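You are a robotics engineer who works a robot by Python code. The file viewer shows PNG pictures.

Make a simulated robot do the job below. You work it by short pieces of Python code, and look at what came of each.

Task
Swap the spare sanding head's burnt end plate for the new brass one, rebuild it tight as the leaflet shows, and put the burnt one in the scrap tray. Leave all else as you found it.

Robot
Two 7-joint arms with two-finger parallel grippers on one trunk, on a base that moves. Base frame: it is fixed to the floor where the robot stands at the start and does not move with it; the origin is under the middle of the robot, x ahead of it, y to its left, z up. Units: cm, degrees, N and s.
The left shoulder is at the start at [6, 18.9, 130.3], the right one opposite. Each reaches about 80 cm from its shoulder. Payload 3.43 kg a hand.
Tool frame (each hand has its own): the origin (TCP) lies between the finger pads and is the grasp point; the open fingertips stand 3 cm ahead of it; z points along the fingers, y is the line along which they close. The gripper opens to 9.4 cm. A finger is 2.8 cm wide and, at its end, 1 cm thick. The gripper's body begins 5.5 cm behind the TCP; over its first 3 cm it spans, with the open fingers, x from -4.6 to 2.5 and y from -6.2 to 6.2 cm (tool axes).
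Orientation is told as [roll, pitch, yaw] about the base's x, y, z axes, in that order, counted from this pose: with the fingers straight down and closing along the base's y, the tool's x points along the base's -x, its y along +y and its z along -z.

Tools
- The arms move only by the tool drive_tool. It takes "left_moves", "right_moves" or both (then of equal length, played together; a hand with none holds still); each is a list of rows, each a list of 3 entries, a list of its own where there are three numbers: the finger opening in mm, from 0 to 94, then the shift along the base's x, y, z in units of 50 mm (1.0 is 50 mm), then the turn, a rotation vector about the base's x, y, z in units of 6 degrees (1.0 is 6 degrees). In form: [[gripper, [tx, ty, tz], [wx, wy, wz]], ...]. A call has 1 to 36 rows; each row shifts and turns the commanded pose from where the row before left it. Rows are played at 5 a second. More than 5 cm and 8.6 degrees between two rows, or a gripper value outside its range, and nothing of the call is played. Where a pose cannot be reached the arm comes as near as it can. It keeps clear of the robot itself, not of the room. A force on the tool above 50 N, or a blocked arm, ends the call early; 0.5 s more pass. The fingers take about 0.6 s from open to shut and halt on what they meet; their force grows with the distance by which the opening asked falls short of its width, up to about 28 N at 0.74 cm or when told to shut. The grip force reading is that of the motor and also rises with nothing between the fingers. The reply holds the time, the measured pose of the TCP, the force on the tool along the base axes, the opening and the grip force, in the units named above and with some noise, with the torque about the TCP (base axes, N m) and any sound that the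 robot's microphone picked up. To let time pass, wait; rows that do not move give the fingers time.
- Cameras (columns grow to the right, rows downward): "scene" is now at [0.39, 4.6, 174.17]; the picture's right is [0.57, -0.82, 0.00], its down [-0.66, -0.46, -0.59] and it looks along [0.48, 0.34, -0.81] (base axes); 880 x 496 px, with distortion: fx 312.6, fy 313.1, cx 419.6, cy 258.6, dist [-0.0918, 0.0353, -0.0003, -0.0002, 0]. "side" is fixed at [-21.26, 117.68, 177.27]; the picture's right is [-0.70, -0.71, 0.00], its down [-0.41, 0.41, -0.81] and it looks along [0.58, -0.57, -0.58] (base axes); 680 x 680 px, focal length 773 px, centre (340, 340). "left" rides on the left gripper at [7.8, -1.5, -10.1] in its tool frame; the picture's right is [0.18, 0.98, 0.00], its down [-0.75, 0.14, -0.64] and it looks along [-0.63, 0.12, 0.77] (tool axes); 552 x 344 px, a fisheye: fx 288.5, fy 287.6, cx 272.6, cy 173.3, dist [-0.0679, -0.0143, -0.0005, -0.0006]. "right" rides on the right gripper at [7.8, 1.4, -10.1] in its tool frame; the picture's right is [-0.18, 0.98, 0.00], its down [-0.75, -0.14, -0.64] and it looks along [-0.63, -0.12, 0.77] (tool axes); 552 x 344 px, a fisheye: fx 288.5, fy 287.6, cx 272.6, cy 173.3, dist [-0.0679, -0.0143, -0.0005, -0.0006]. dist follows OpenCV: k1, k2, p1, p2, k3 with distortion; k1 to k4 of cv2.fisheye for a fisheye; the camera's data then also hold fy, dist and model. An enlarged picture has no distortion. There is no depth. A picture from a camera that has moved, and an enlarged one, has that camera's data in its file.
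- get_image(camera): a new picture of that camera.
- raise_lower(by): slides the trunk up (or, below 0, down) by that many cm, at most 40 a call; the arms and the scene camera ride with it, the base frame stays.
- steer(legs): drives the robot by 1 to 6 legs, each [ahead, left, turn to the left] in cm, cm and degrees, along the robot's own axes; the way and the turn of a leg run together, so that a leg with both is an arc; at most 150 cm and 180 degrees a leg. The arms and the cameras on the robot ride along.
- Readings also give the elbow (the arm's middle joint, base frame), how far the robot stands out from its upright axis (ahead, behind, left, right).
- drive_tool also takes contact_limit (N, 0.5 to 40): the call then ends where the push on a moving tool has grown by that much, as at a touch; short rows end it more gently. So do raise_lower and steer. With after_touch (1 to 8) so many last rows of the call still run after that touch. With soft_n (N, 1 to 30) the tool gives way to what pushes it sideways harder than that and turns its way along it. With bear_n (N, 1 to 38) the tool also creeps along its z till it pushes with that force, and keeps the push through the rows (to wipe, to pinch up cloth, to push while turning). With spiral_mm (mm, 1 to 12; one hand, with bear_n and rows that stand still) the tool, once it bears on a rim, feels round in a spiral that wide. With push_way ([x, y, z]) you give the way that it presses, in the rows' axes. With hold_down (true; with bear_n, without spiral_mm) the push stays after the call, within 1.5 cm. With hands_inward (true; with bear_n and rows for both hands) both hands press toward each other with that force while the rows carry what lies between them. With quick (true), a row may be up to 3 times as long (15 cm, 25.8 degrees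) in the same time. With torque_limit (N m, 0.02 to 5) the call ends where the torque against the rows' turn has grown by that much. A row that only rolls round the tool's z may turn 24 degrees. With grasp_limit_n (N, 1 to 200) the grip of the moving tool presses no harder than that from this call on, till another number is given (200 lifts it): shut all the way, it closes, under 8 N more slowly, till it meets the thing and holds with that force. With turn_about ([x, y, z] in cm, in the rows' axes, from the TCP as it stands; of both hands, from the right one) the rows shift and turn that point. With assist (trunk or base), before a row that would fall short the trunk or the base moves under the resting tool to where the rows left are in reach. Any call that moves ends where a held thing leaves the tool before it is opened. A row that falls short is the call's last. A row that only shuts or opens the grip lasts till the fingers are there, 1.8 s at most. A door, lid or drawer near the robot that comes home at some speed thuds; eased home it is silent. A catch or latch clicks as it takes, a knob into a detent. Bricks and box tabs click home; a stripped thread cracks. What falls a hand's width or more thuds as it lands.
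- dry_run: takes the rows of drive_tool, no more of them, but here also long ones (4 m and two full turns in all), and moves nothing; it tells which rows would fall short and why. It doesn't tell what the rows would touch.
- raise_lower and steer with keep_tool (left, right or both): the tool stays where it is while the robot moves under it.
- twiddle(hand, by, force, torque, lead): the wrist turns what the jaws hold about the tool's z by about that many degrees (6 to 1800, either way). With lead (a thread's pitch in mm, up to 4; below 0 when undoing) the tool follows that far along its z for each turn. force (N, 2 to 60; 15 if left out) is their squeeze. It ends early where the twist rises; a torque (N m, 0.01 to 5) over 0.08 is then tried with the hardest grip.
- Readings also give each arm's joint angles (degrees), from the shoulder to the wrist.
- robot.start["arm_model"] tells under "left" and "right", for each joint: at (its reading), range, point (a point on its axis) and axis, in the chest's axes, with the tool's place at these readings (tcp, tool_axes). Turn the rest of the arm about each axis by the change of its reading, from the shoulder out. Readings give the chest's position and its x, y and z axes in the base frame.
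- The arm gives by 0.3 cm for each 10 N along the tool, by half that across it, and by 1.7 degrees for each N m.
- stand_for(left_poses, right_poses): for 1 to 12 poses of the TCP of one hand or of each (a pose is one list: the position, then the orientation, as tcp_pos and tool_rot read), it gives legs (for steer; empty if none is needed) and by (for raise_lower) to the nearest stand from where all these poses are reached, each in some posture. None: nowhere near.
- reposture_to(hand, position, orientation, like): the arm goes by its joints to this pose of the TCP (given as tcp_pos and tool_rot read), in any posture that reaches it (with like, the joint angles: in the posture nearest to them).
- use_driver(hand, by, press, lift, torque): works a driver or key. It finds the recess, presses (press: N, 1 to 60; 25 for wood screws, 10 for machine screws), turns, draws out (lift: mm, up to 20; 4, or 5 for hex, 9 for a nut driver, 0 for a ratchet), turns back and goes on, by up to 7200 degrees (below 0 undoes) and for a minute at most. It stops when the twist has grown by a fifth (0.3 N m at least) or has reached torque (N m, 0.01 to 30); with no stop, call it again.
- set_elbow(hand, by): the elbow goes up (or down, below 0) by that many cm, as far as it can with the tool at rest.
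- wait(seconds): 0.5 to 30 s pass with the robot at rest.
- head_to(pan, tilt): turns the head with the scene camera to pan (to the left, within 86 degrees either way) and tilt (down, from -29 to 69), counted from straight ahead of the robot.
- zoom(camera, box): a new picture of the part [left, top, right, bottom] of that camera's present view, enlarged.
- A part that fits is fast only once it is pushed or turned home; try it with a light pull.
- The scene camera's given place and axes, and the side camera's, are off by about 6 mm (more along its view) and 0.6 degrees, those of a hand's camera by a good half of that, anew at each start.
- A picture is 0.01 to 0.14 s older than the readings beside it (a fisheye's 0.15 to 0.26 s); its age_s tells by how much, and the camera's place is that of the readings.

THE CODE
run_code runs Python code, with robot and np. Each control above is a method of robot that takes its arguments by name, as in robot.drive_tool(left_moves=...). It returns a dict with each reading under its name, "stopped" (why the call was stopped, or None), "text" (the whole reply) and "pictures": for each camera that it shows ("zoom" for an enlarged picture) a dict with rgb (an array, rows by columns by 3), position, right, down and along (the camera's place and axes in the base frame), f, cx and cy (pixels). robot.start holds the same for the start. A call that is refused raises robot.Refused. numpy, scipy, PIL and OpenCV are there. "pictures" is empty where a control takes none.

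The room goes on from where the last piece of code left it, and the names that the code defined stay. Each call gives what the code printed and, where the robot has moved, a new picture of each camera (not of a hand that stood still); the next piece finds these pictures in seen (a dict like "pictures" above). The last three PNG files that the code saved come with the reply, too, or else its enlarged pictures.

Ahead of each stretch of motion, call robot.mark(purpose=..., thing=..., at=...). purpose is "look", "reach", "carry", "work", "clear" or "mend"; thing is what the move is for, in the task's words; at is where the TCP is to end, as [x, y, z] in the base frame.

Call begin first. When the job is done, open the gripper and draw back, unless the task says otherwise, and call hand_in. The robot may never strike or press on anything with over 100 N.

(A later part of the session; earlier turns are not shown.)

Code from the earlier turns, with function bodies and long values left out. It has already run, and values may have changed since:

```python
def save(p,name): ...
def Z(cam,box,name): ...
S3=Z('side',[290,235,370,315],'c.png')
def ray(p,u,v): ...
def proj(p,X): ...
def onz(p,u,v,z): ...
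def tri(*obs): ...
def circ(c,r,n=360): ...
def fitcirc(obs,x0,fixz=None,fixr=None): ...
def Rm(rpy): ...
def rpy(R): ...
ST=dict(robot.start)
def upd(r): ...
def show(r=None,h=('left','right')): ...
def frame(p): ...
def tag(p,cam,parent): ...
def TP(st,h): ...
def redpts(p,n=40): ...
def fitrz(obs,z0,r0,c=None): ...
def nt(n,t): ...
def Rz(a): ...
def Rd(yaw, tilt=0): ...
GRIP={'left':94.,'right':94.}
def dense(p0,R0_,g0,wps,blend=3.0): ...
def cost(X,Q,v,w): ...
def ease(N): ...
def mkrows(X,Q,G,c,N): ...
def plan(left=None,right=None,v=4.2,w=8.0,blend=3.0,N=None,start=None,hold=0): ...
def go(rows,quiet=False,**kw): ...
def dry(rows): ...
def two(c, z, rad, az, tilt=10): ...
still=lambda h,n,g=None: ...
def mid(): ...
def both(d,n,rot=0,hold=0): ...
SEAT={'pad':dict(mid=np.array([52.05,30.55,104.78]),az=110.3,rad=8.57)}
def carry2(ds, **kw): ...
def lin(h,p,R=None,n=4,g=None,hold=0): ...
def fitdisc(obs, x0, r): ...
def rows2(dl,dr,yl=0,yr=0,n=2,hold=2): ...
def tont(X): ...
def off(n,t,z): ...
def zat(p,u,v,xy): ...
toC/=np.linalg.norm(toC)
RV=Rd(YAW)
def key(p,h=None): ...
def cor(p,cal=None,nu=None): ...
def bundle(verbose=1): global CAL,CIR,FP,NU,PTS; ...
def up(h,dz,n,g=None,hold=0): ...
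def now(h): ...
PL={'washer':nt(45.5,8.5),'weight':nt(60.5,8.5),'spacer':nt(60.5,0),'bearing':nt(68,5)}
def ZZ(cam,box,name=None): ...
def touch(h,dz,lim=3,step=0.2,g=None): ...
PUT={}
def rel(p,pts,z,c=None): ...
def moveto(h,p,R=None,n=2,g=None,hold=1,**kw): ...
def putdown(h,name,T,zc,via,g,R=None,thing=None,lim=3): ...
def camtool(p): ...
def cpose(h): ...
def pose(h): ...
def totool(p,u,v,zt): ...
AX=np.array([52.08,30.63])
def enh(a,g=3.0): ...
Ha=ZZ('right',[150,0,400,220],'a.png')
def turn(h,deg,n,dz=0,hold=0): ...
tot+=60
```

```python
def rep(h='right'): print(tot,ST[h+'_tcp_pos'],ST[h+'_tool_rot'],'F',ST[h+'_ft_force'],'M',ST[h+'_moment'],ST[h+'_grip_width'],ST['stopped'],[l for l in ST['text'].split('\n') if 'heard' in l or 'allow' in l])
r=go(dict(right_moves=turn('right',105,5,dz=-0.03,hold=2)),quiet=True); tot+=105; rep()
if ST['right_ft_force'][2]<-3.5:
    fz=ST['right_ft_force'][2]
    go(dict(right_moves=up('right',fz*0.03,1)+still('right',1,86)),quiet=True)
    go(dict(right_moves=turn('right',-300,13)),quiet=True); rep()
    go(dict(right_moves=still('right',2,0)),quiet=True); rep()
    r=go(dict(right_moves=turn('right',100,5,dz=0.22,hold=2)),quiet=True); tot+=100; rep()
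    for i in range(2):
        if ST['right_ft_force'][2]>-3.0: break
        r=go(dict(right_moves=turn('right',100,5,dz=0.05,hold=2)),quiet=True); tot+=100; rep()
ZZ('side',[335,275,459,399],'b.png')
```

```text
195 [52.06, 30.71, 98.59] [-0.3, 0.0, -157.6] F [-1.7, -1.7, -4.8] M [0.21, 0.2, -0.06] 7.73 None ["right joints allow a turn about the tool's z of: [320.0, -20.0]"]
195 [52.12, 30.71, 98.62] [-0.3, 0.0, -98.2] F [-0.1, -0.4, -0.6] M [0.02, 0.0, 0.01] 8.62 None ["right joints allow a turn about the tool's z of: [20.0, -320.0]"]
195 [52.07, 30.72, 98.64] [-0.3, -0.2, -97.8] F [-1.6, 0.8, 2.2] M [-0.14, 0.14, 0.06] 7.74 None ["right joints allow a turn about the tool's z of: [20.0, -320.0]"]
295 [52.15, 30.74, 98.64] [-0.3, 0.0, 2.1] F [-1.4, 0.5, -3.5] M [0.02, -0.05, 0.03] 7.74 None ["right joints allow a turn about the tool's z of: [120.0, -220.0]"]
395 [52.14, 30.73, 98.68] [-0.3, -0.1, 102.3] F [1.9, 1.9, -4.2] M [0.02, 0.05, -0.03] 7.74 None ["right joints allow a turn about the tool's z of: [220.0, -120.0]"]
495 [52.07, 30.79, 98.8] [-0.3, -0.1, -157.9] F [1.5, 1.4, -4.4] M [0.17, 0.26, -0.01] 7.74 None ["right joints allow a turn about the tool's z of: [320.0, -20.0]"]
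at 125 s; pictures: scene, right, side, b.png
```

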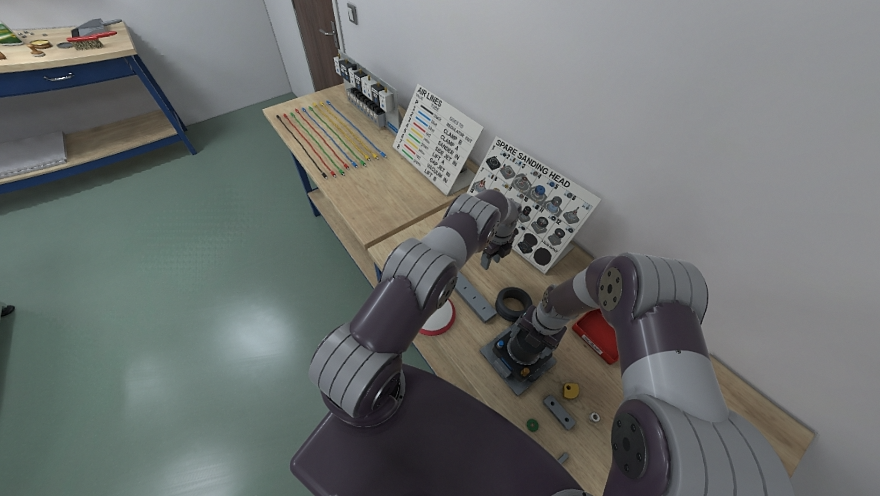

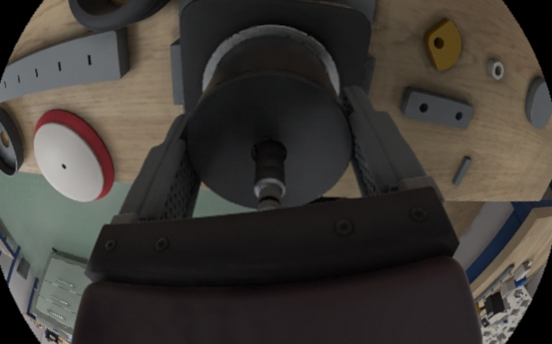

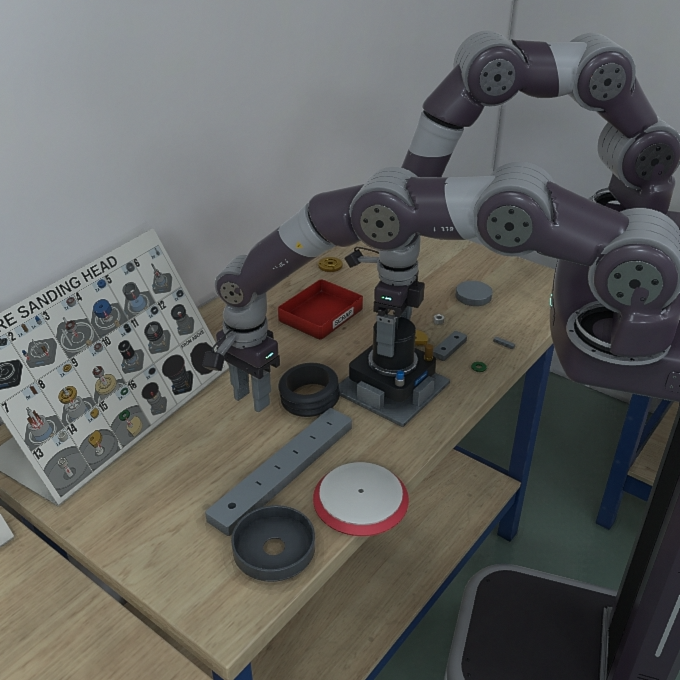

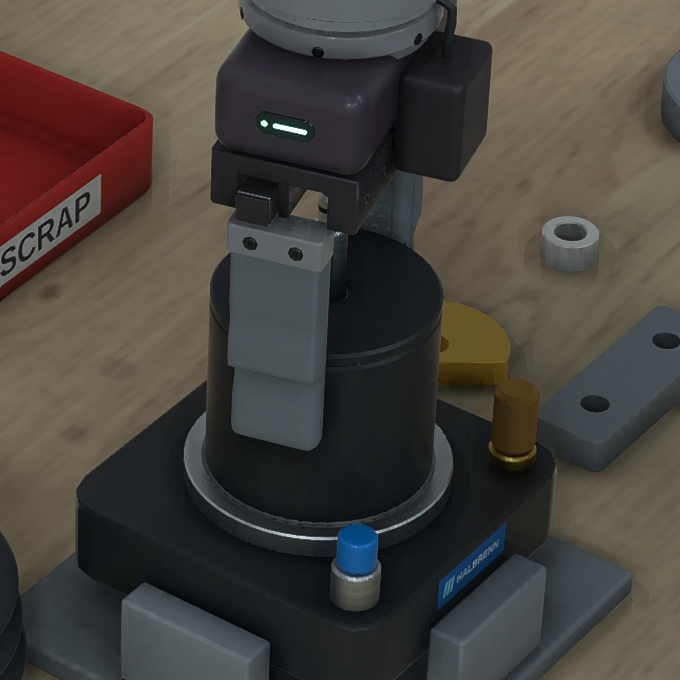

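```python
def stroke():
    global tot
    fz=ST['right_ft_force'][2]
    go(dict(right_moves=up('right',fz*0.03,1)+still('right',1,86)),quiet=True)
    go(dict(right_moves=turn('right',-300,13)+still('right',2,0)),quiet=True); z0=ST['right_tcp_pos'][2]; rep()
    for i in range(3):
        dz=0.055+(ST['right_ft_force'][2]+8)*0.028
        go(dict(right_moves=turn('right',100,5,dz=dz,hold=2)),quiet=True); tot+=100; rep()
        if ST['right_tcp_pos'][2]-z0>0.056*(i+1)+0.13 and ST['right_ft_force'][2]>-4.5: return True
    return False
free=stroke()
if not free: free=stroke()
print(free)
ZZ('side',[335,275,459,399],'b.png')
```

```text
495 [52.07, 30.78, 98.77] [0.0, 0.0, -98.0] F [-1.5, 0.1, 0.0] M [0.0, 0.03, -0.03] 7.74 None ["right joints allow a turn about the tool's z of: [20.0, -320.0]"]
595 [52.09, 30.79, 98.81] [0.0, 0.1, 2.3] F [2.0, -0.5, -10.3] M [0.03, 0.0, 0.02] 7.74 None ["right joints allow a turn about the tool's z of: [120.0, -220.0]"]
695 [52.14, 30.66, 98.91] [0.1, 0.1, 102.4] F [-2.2, 0.3, -7.5] M [0.06, -0.04, 0.04] 7.74 None ["right joints allow a turn about the tool's z of: [220.0, -120.0]"]
795 [52.13, 30.65, 98.95] [-0.1, 0.0, -157.7] F [-1.1, 0.1, -6.9] M [0.08, -0.04, -0.04] 7.74 None ["right joints allow a turn about the tool's z of: [320.0, -20.0]"]
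795 [52.1, 30.75, 99.0] [-0.2, 0.1, -97.7] F [-1.8, -0.7, 2.6] M [0.04, -0.05, -0.09] 7.74 None ["right joints allow a turn about the tool's z of: [20.0, -320.0]"]
895 [52.1, 30.75, 99.04] [-0.2, 0.2, 2.2] F [-1.6, -0.7, -10.4] M [0.01, -0.03, 0.06] 7.74 None ["right joints allow a turn about the tool's z of: [120.0, -220.0]"]
995 [52.11, 30.77, 99.01] [-0.2, 0.1, 102.2] F [0.9, -1.8, -10.3] M [0.03, 0.0, 0.04] 7.74 None ["right joints allow a turn about the tool's z of: [220.0, -120.0]"]
1095 [52.02, 30.76, 99.2] [-0.1, 0.1, -157.8] F [0.6, 0.5, -4.3] M [0.01, 0.04, 0.01] 7.74 None ["right joints allow a turn about the tool's z of: [320.0, -20.0]"]
False
at 143 s; pictures: scene, right, side, b.png
```

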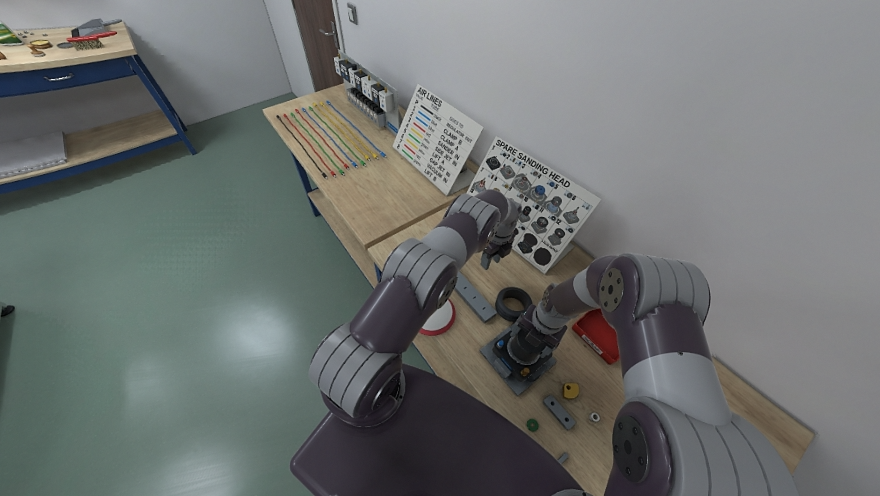

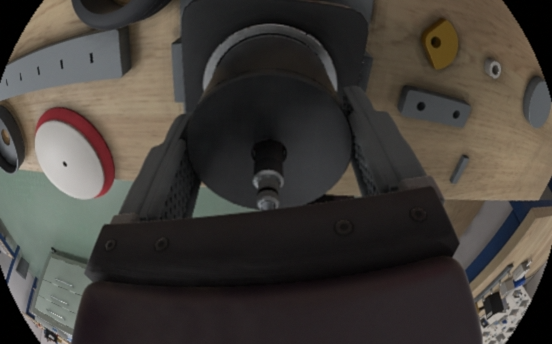

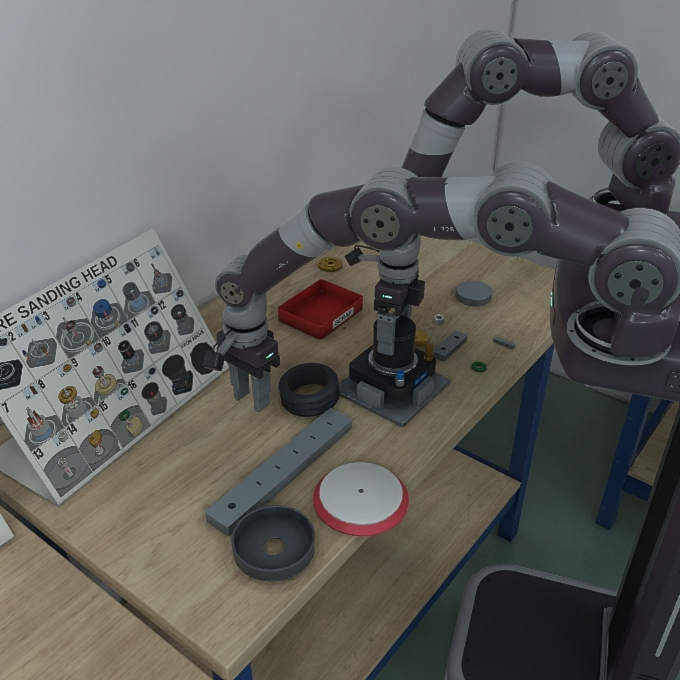

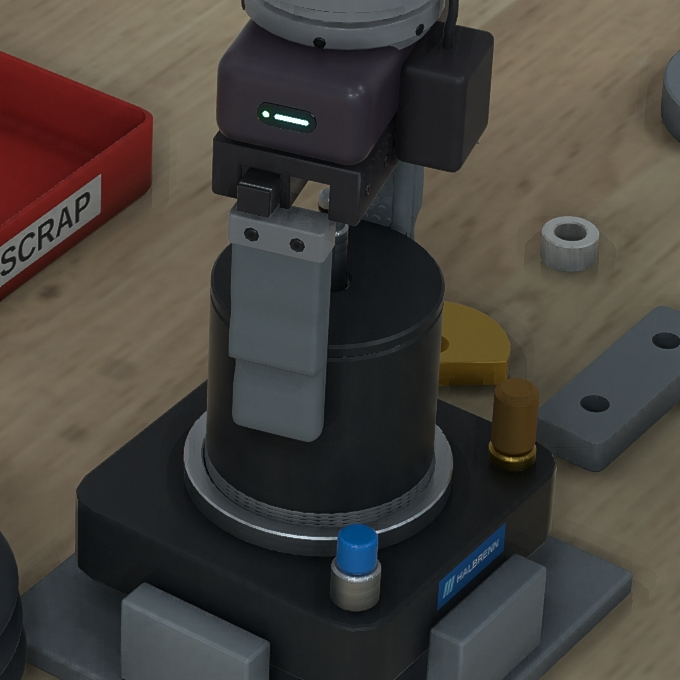

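```python
r=go(dict(right_moves=up('right',0.6,3,hold=2)),contact_limit=9); print(pose('right')[0])
if ST['right_ft_force'][2]>-5.5 and r['stopped'] is None:
    robot.mark(purpose='carry',thing='housing',at=np.r_[nt(68,-6),92.5].round(1).tolist())
    r=go(dict(right_moves=up('right',11.8,12)),contact_limit=12); print(pose('right')[0])
M1=ZZ('side',[345,295,445,395],'a.png'); M2=ZZ('scene',[490,305,580,385],'b.png')
```

```text
stopped: None t 144.4
right [52.07, 30.64, 99.86] [-0.1, 0.1, -157.8] F [0.0, 0.6, -3.3] M [0.01, 0.02, 0.05] w 7.74 28.6
right joints allow a turn about the tool's z of: [320.0, -20.0]
[52.11074137 30.54132349 99.73494691]
stopped: None t 149.6
right [52.03, 30.82, 111.67] [-0.1, 0.1, -157.8] F [0.6, -0.7, -3.9] M [0.0, 0.02, 0.0] w 7.74 28.0
right joints allow a turn about the tool's z of: [320.0, -20.0]
[ 52.0245652   30.75242065 111.65454775]
at 150 s; pictures: scene, right, side, a.png, b.png
```

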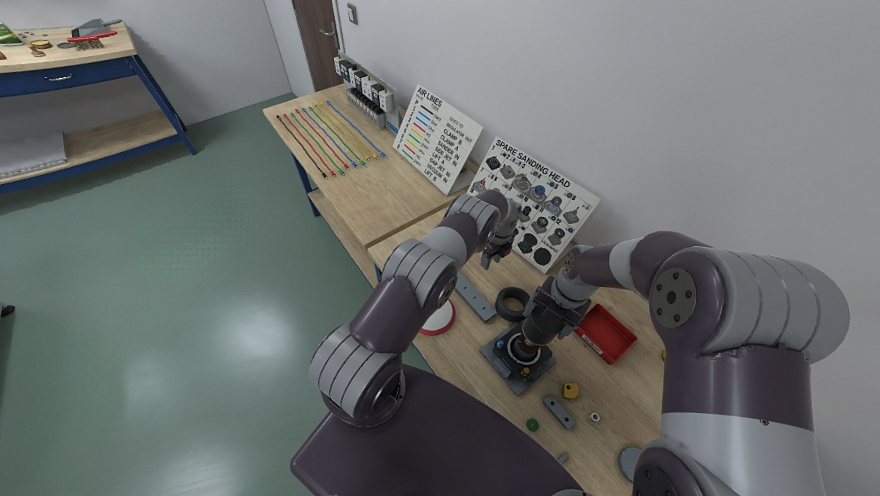

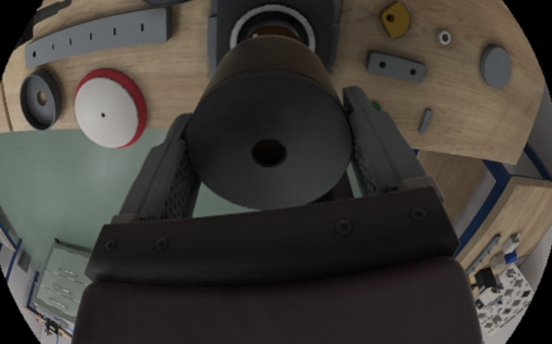

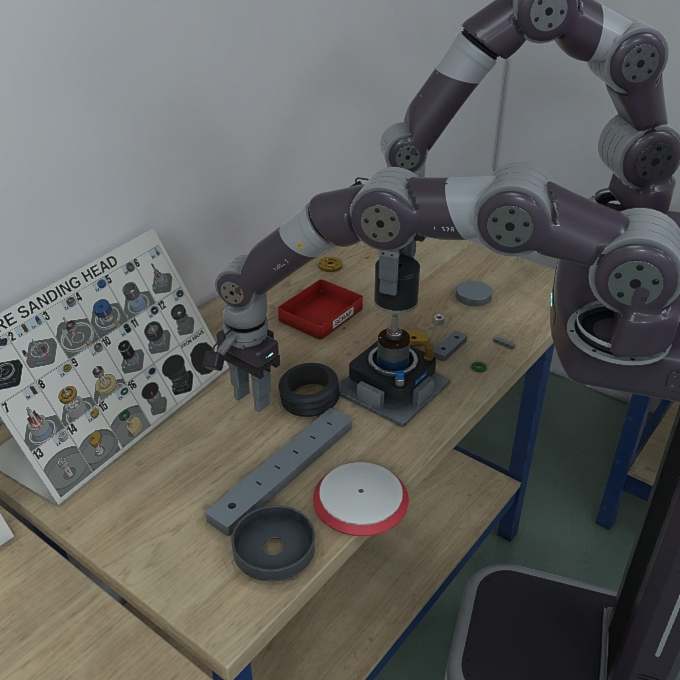

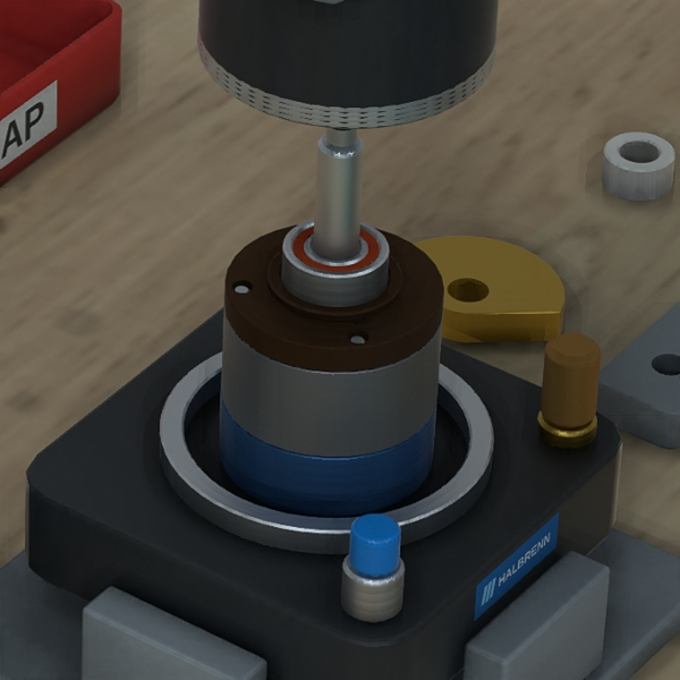

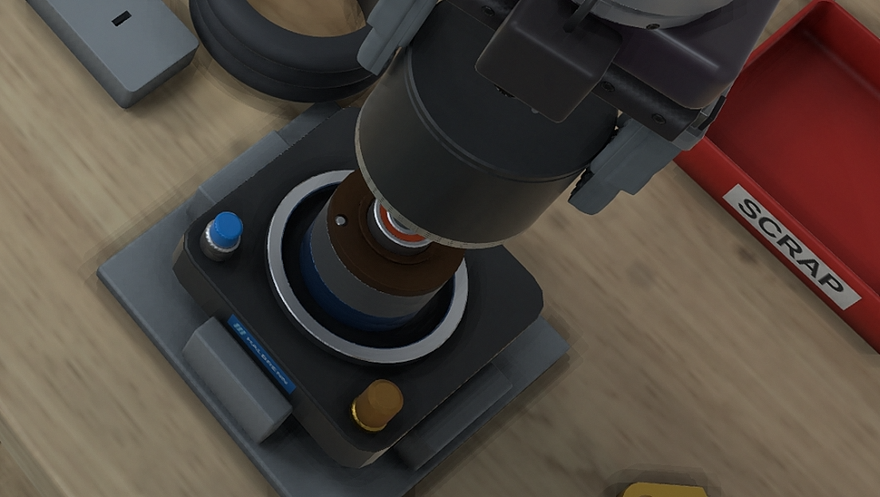

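```python
d1=tri((cor(M1),357,339),(cor(M2),341,220)); print('dowel near',d1)
def pol(X,c): d=np.array(X)[:2]-c; return round(float(np.hypot(*d)),2),round(float(np.degrees(np.arctan2(d[1],d[0]))),1)
f=fitcirc([(cor(M1),[(225,282),(245,243),(280,229),(415,246),(443,282),(425,322),(380,343),(330,347),(265,328)]),(cor(M2),[(328,215),(337,185),(335,252),(365,283),(400,295),(440,282)])],[52.1,30.6,97,2.9]); print('plate top',f)
f2=fitcirc([(cor(M1),[(283,250),(300,228),(375,230),(389,250),(372,273),(336,280),(298,272)]),(cor(M2),[(375,215),(385,237),(412,249)])],[52.1,30.6,98,1.4]); print('bearing top',f2)
zp=f[0][2]
print(pol(onz(cor(M1),241,288,zp),f[0][:2]),pol(onz(cor(M1),357,339,zp),f[0][:2]),pol(onz(cor(M2),341,220,zp),f[0][:2]))
print('plate bottom',zat(M1,328,372,f[0][:2]+toC*f[0][3]),'ring/bearing base',zat(M1,335,307,f[0][:2]+toC*1.4), 'housing bottom',zat(M1,345,128,AX+toC*3.77),'thread top',zat(M1,345,105,AX+toC*3.77))
N1=ZZ('side',[305,240,355,290],'a.png'); N2=ZZ('scene',[645,335,700,380],'b.png')
g=fitcirc([(cor(S3),[(239,242),(265,204),(344,187),(420,203),(448,238),(420,277),(344,293),(268,277)])],[92.8,7,85.8,2.9],fixz=85.8); print(g)
print(pol(onz(cor(S3),256,245,85.8),g[0][:2]),pol(onz(cor(S3),369,281,85.8),g[0][:2]), tont(g[0]))
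```

```text
dowel near (array([50.08, 32.03, 96.67]), [0.02, 0.02])
plate top (array([51.97, 30.69, 96.83,  2.92]), 0.133)
bearing top (array([52.16, 30.59, 97.76,  1.4 ]), 0.037)
(2.58, 49.4) (2.51, 143.1) (2.38, 146.7)
plate bottom [50.2  33.02 96.07] ring/bearing base [51.11 31.79 97.07] housing bottom [ 49.63  33.49 104.19] thread top [ 49.65  33.51 104.87]
(array([92.78,  7.15, 85.8 ,  2.93]), 0.025)
(2.44, 52.5) (2.4, 152.6) [92.95230776 -4.37257166]
at 150 s; pictures: a.png, b.png
```

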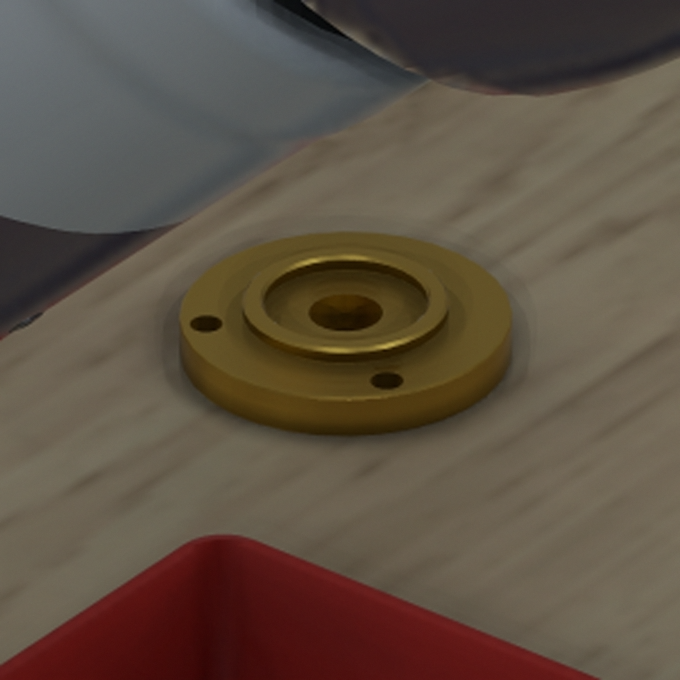

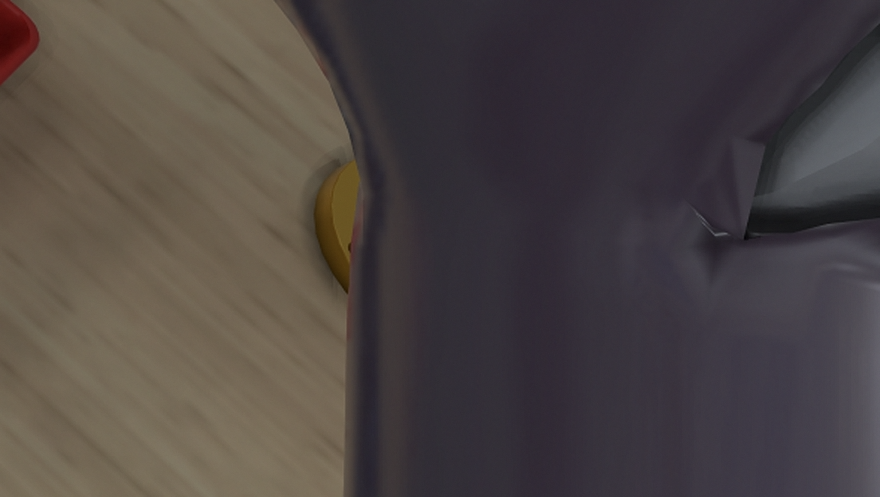

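```python
PL['housing']=nt(68.5,-6); T=PL['housing']; RW=Rd(160)
rows=plan(right=[(np.r_[T+[-2,4],110],),(np.r_[T,93.2],RW)],v=3.8,blend=6); dry(rows)
r=go(rows); r=touch('right',-(pose('right')[0][2]-91.9),4,0.25); PUT['housing']=pose('right'); print(PUT['housing'][0],ST['right_joint angles'])
NP=np.array([92.78,7.15])
def platepose(c,zb,yaw,tilt,xoff=0.8):
    # tilt>0: fingertips point away from the robot; the low fingertip corner is 0.08 above the plate's underside zb
    camfar=abs(((yaw-7)+180)%360-180)>90
    R=Rd(yaw,-tilt if camfar else tilt); sx=-1 if camfar else 1
    low=np.array([sx*1.38,0,3.0]); q=np.array([sx*(1.38-xoff),0,3.0])
    return np.r_[c-(R@q)[:2],zb+0.08-(R@low)[2]],R
for yaw in(160,170,7):
  for tl in(26,30,34,38):
    P,R=platepose(NP,85,yaw,tl)
    X,Q,G=dense(*pose('right'),70,[(P+[0,0,15],R),(P,)]); rows=dict(right_moves=mkrows(X,Q,G,cost(X,Q,4.5,8),30))
    print(yaw,tl,P.round(1),robot.dry_run(**rows)['text'][:200])
```

```text
14 rows: right hand would fall short: row 6, 7, 8 (row 6: joint 7 at its end (1 is at the shoulder); short by 4.0 cm and 1.0 degrees; another posture of the arm reaches the last pose; with assist the robot looks for a place from which the rows are in reach)
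stopped: None t 152.6
right [60.51, 16.73, 110.74] [1.1, 0.3, -158.1] F [0.1, -0.2, -3.9] M [-0.01, 0.0, 0.01] w 7.74 27.7
right hand out of reach, approached as far as the arm can: row 6 (row 6: joint 7 at its end (1 is at the shoulder); short by 4.2 cm and 1.0 degrees)
right joints allow a turn about the tool's z of: [340.0, 0.0]
Traceback (most recent call last):
  File "code66", line 3, in <module>
    r=go(rows); r=touch('right',-(pose('right')[0][2]-91.9),4,0.25); PUT['housing']=pose('right'); print(PUT['housing'][0],ST['right_joint angles'])
                  ~~~~~^^^^^^^^^^^^^^^^^^^^^^^^^^^^^^^^^^^^^^^^^^^^
  File "code41", line 13, in touch
    n=int(np.ceil(abs(dz)/step)); return go({h+'_moves':up(h,dz,n,g)},contact_limit=lim)
                                         ~~^^^^^^^^^^^^^^^^^^^^^^^^^^^^^^^^^^^^^^^^^^^^^
  File "code16", line 46, in go
    r=robot.drive_tool(**rows,**kw); upd(r)
Refused: the rows must be a list of 1 to 36 entries
at 153 s; pictures: scene, right, side
```

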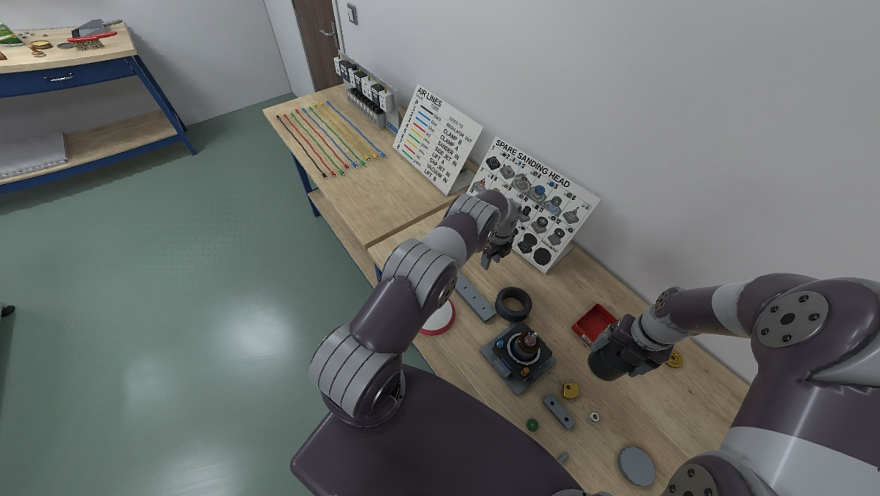

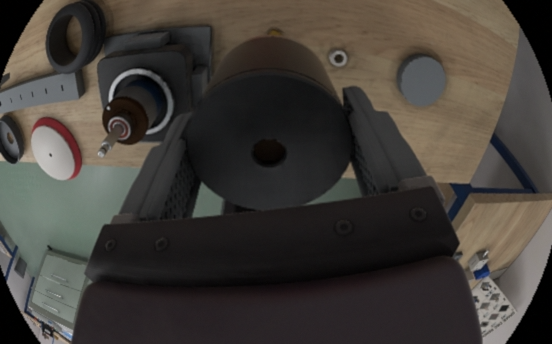

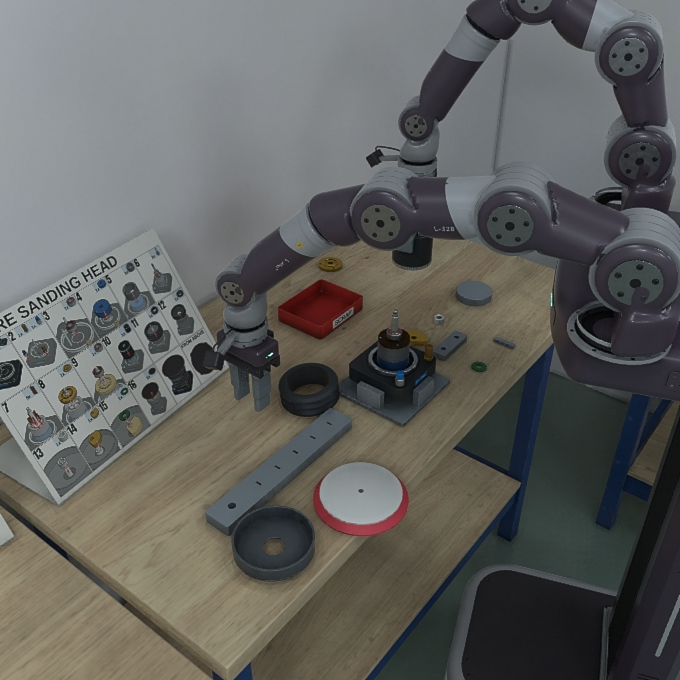

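```python
def run(rows,**kw):
    t=robot.dry_run(**rows)['text']
    if 'every row is in reach' not in t: raise RuntimeError(t)
    return go(rows,**kw)
robot.mark(purpose='carry',thing='housing',at=np.r_[T,92.3].round(1).tolist())
r=run(plan(right=[(np.r_[T+[-1,2],103],RW),(np.r_[T,93.2],RW)],v=3.8,blend=6))
r=touch('right',-(pose('right')[0][2]-91.9),4,0.25); PUT['housing']=pose('right'); print(PUT['housing'][0],ST['right_joint angles'])
NP=np.array([92.78,7.15])
def platepose(c,zb,yaw,tilt,xoff=0.8):
    camfar=abs(((yaw-7)+180)%360-180)>90
    R=Rd(yaw,-tilt if camfar else tilt); sx=-1 if camfar else 1
    low=np.array([sx*1.38,0,3.0]); q=np.array([sx*(1.38-xoff),0,3.0])
    return np.r_[c-(R@q)[:2],zb+0.08-(R@low)[2]],R
for yaw in(160,170,7):
  for tl in(26,30,34,38):
    P,R=platepose(NP,85,yaw,tl)
    X,Q,G=dense(*pose('right'),70,[(P+[-8,0,15],R),(P,)]); rows=dict(right_moves=mkrows(X,Q,G,cost(X,Q,4.5,8),30))
    print(yaw,tl,P.round(1),robot.dry_run(**rows)['text'][:220])
```

```text
stopped: None t 155.7
right [68.86, 2.66, 93.24] [0.0, 0.0, 160.0] F [-1.0, -0.2, -3.7] M [0.0, 0.02, 0.01] w 7.74 27.9
right joints allow a turn about the tool's z of: [330.0, -10.0]
stopped: stopped in row 6 (right hand): the force on the tool changed by as much as was asked; the commanded pose now lies on the row's line, as far along as the tool got t 157.3
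right [69.12, 2.78, 92.36] [0.0, 0.0, 160.0] F [0.3, -0.7, -2.2] M [-0.01, 0.0, 0.01] w 7.74 27.9
right joints allow a turn about the tool's z of: [330.0, -10.0]
stopped in row 6 (right hand): the force on the tool changed by as much as was asked; the commanded pose now lies on the row's line, as far along as the tool got
[69.08019989  2.67320804 92.37592781] [23.9, 51.9, 34.9, 74.3, 0.4, 18.9, -157.2]
160 26 [92.   7.4 88.4] right hand would fall short: row 29, 30 (row 29: the arm is stretched; short by 1.1 cm and 0.0 degrees; the last pose is in reach with the trunk moved by -5.0 cm; with assist the robot looks for a place from which the ro
160 30 [91.8  7.5 88.4] right hand would fall short: row 30 (row 30: the arm is stretched; short by 0.6 cm and 0.0 degrees; the last pose is in reach with the trunk moved by -5.0 cm; with assist the robot looks for a place from which the rows a
160 34 [91.7  7.6 88.3] every row is in reach
160 38 [91.5  7.6 88.3] every row is in reach
170 26 [92.   7.3 88.4] right hand would fall short: row 30 (row 30: the arm is stretched; short by 0.4 cm and 0.0 degrees; the last pose is in reach with the trunk moved by -5.0 cm; with assist the robot looks for a place from which the rows a
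170 30 [91.8  7.3 88.4] every row is in reach
170 34 [91.6  7.4 88.3] every row is in reach
170 38 [91.4  7.4 88.3] every row is in reach
7 26 [92.   7.1 88.4] right hand would fall short: row 30 (row 30: the arm is stretched; short by 0.3 cm and 0.0 degrees; the last pose is in reach with the trunk moved by -5.0 cm; with assist the robot looks for a place from which the rows a
7 30 [91.8  7.  88.4] every row is in reach
7 34 [91.6  7.  88.3] every row is in reach
7 38 [91.4  7.  88.3] every row is in reach
at 157 s; pictures: scene, right, side
```

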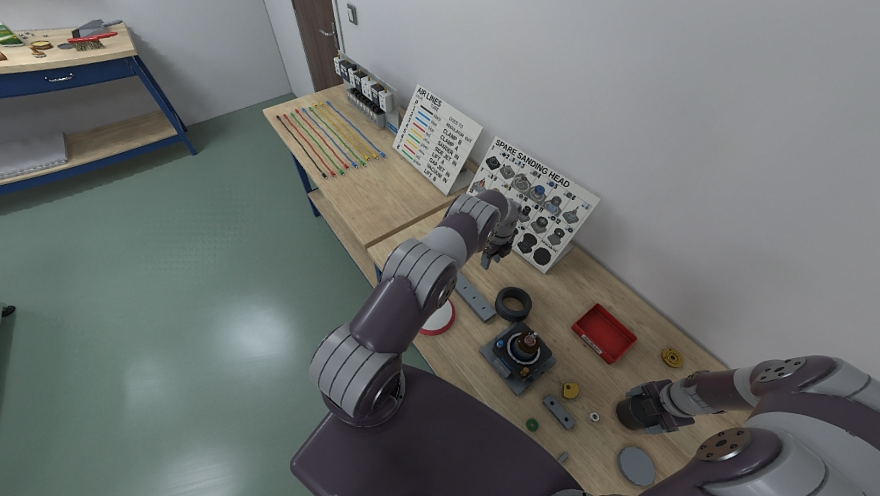

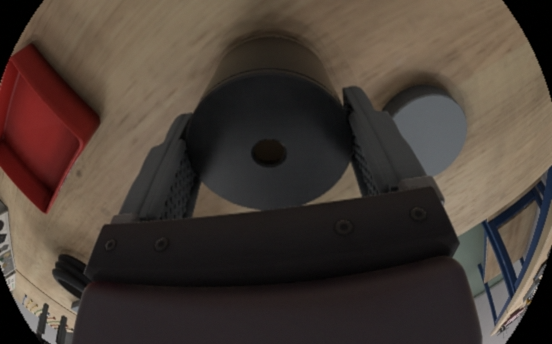

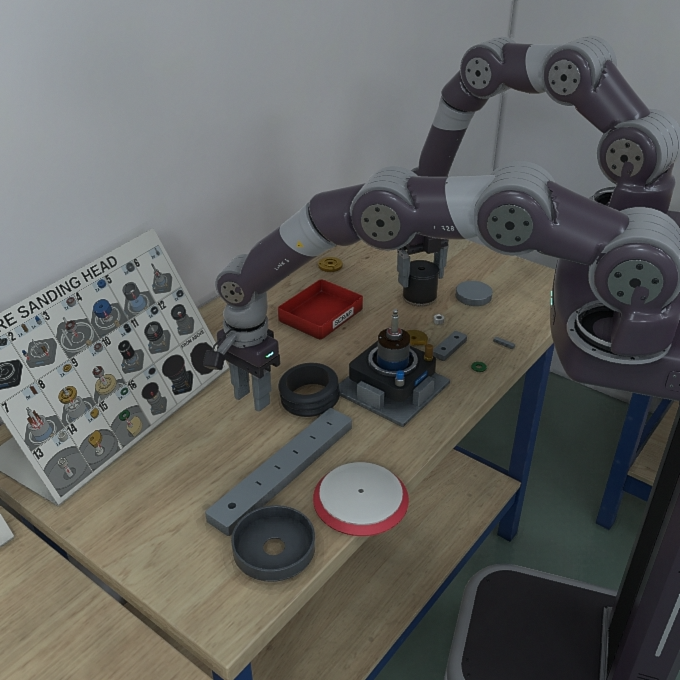

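```python
robot.mark(purpose='clear',thing='housing',at=np.r_[T,100].round(1).tolist())
go(dict(right_moves=still('right',1,90)),quiet=True)
AX=np.array([52.1,30.66]); RW=Rd(167)
robot.mark(purpose='reach',thing='bearing',at=[*AX,100.15])
pr=pose('right')[0]
r=run(plan(right=[(pr+[0,0,8],Rd(160),90),(np.r_[AX+[3,-4],107.5],Rd(165),45),(np.r_[AX,107],RW,40),(np.r_[AX,101.8],RW,40)],blend=4)); print(pose('right')[0])
Be1=ZZ('right',[190,40,360,220],'a.png')
```

```text
stopped: None t 161.7
right [51.87, 30.67, 101.71] [-0.2, 0.1, 166.7] F [0.3, 0.2, -0.3] M [0.0, -0.04, -0.01] w 3.99 0.0
right joints allow a turn about the tool's z of: [280.0, -50.0]
[ 51.85665364  30.63208918 101.65190857]
at 162 s; pictures: scene, right, side, a.png
```

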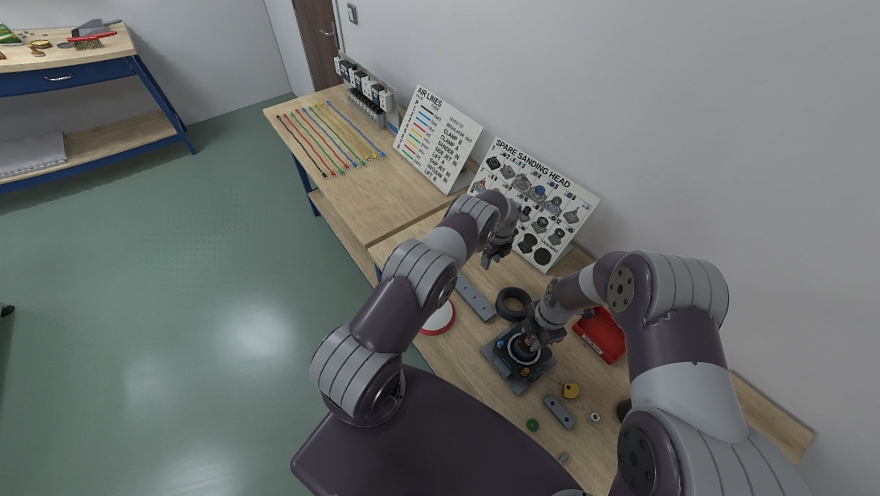

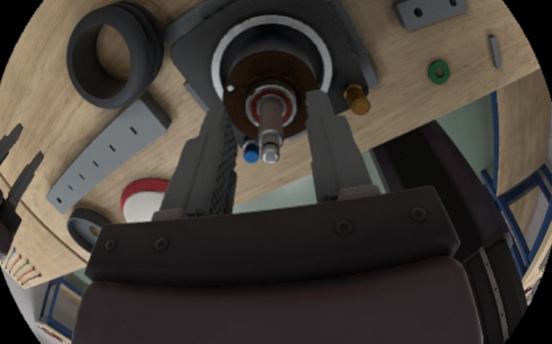

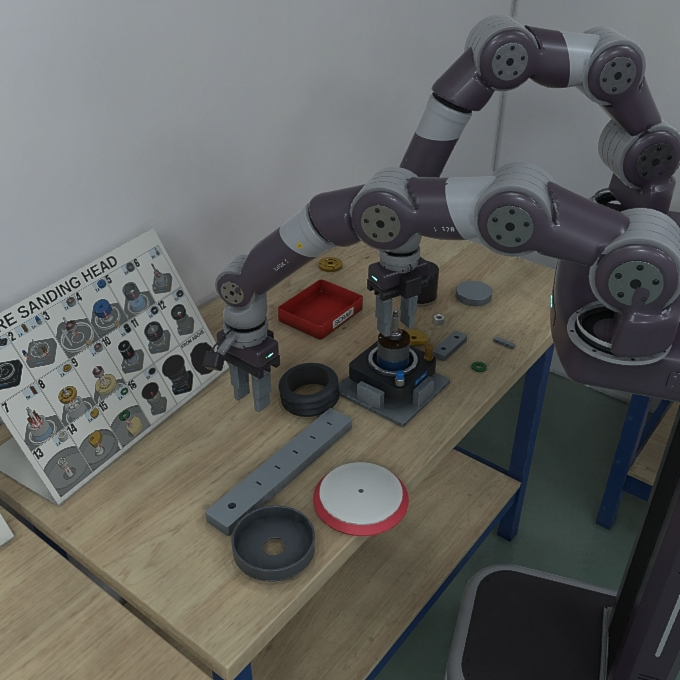

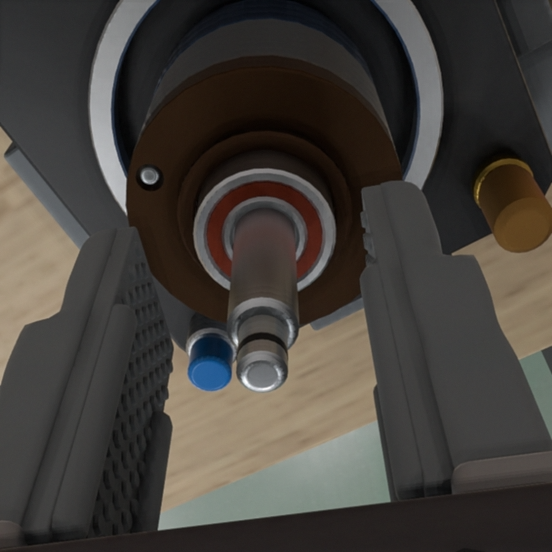

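```python
def axis_from(p,u,v,z):
    # where the point lies relative to the TCP, seen by the hand camera only
    t,R=camtool(p); return onz(cor(p),u,v,z+(t[2]-pose(p['cam'])[0][2]))[:2]-t[:2]
d=axis_from(Be1,262,374,102.39); print(d, pose('right')[0][:2]+d, axis_from(Be1,264,233,97.78))
rows=[[36,[d[0]*.8/10,d[1]*.8/10,(100.5-pose('right')[0][2])/10],[0,0,0]]]*2+[[36,[0,0,-0.15/5],[0,0,0]]]*4
r=go(dict(right_moves=rows),contact_limit=3)
r=go(dict(right_moves=up('right',0.06,1)+still('right',2,0)))
SEAT['bearing']=dict(p=pose('right')[0],R=pose('right')[1],w=ST['right_grip_width'],pic=ZZ('right',[190,60,360,230],'a.png')); print(SEAT['bearing']['p'])
robot.mark(purpose='work',thing='bearing',at=np.r_[AX,101].round(1).tolist())
r=go(dict(right_moves=up('right',0.8,4,hold=2)),contact_limit=22); print(pose('right')[0])
ZZ('side',[345,295,445,395],'b.png')
```

```text
[ 0.36140003 -0.22358252] [52.21805367 30.40850666] [ 0.36147055 -0.22050047]
stopped: None t 163.2
right [52.43, 30.56, 100.03] [-0.1, 0.1, 166.7] F [0.3, -1.1, 0.6] M [0.02, -0.01, 0.01] w 3.53 0.0
right joints allow a turn about the tool's z of: [280.0, -50.0]
stopped: None t 164.1
right [52.13, 30.56, 100.04] [-0.1, 0.1, 166.7] F [0.4, 1.0, -0.7] M [0.03, -0.03, 0.02] w 2.69 28.1
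right joints allow a turn about the tool's z of: [280.0, -50.0]
[ 52.16507511  30.45949717 100.04818941]
stopped: None t 165.7
right [52.23, 30.46, 100.8] [-0.1, 0.1, 166.7] F [1.2, 0.6, -0.1] M [0.08, -0.02, -0.03] w 2.69 28.5
right joints allow a turn about the tool's z of: [280.0, -50.0]
[ 52.29159746  30.37830302 100.79232948]
at 166 s; pictures: scene, right, side, a.png, b.png
```

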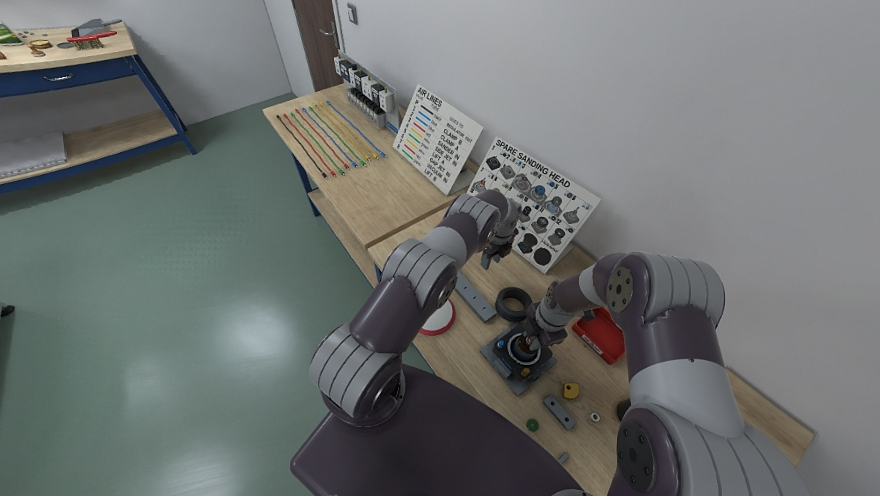

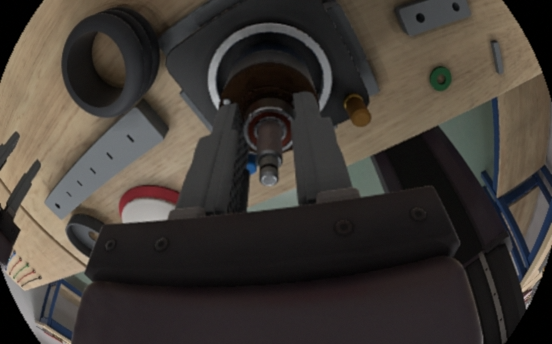

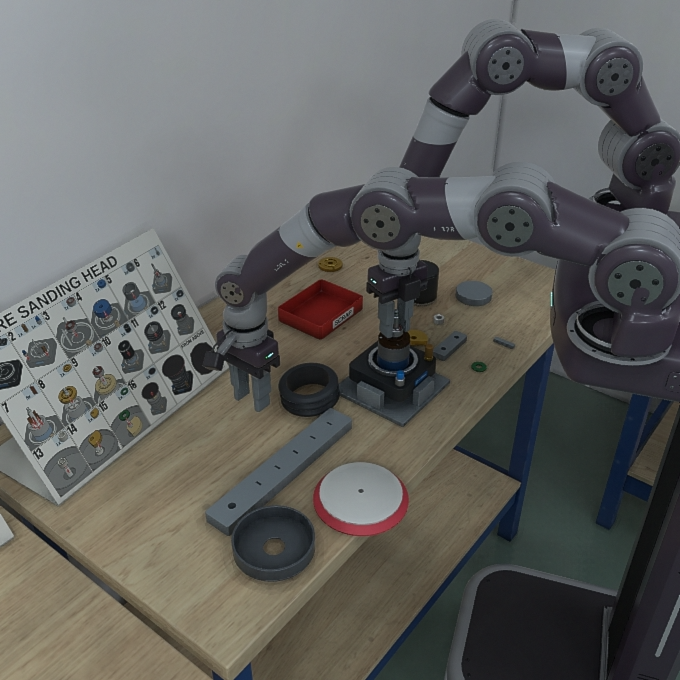

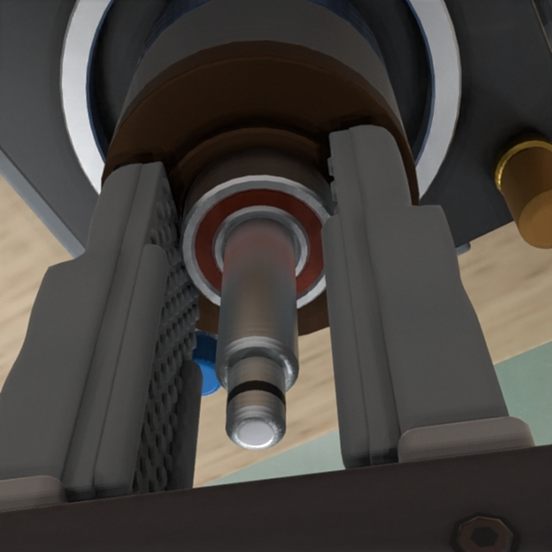

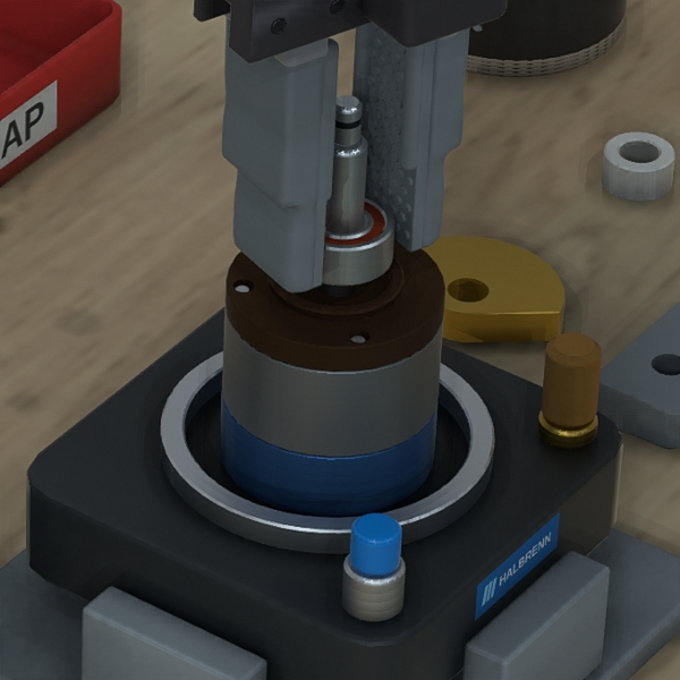

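```python
PL['bearing']=nt(68,6); T=PL['bearing']
robot.mark(purpose='carry',thing='bearing',at=np.r_[T,88.3].round(1).tolist())
rows=[[0,[-.06/5,.07/5,.4/5],[0,0,0]]]*2+up('right',5.2,7)
r=go(dict(right_moves=rows),contact_limit=6); print(pose('right')[0])
M3=ZZ('side',[345,295,445,395],'b.png')
if r['stopped'] is None and pose('right')[0][2]>106.3:
    r=run(plan(right=[(np.r_[T+[-1,2],105.5],Rd(164)),(np.r_[T,89.0],Rd(160))],blend=5),quiet=True)
    r=touch('right',-(pose('right')[0][2]-87.9),3,0.25); PUT['bearing']=pose('right'); print(PUT['bearing'][0])
M4=ZZ('side',[345,295,445,395],'c.png'); M5=ZZ('scene',[495,315,565,375],'a.png')
```

```text
stopped: None t 168.7
right [52.24, 30.7, 107.15] [-0.1, 0.1, 166.7] F [-0.1, -0.1, 0.3] M [0.0, 0.01, 0.04] w 2.69 27.5
right joints allow a turn about the tool's z of: [280.0, -50.0]
[ 52.30105058  30.63481101 107.03476848]
stopped: stopped in row 4 (right hand): the force on the tool changed by as much as was asked; the commanded pose now lies on the row's line, as far along as the tool got t 172.5
right [66.56, 14.47, 88.14] [0.2, 0.0, 160.3] F [0.3, -1.2, 0.3] M [0.01, 0.0, -0.02] w 2.69 27.9
right joints allow a turn about the tool's z of: [310.0, -30.0]
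stopped in row 4 (right hand): the force on the tool changed by as much as was asked; the commanded pose now lies on the row's line, as far along as the tool got
[66.60606748 14.41347326 88.18508451]
at 173 s; pictures: scene, right, side, b.png, c.png, a.png
```

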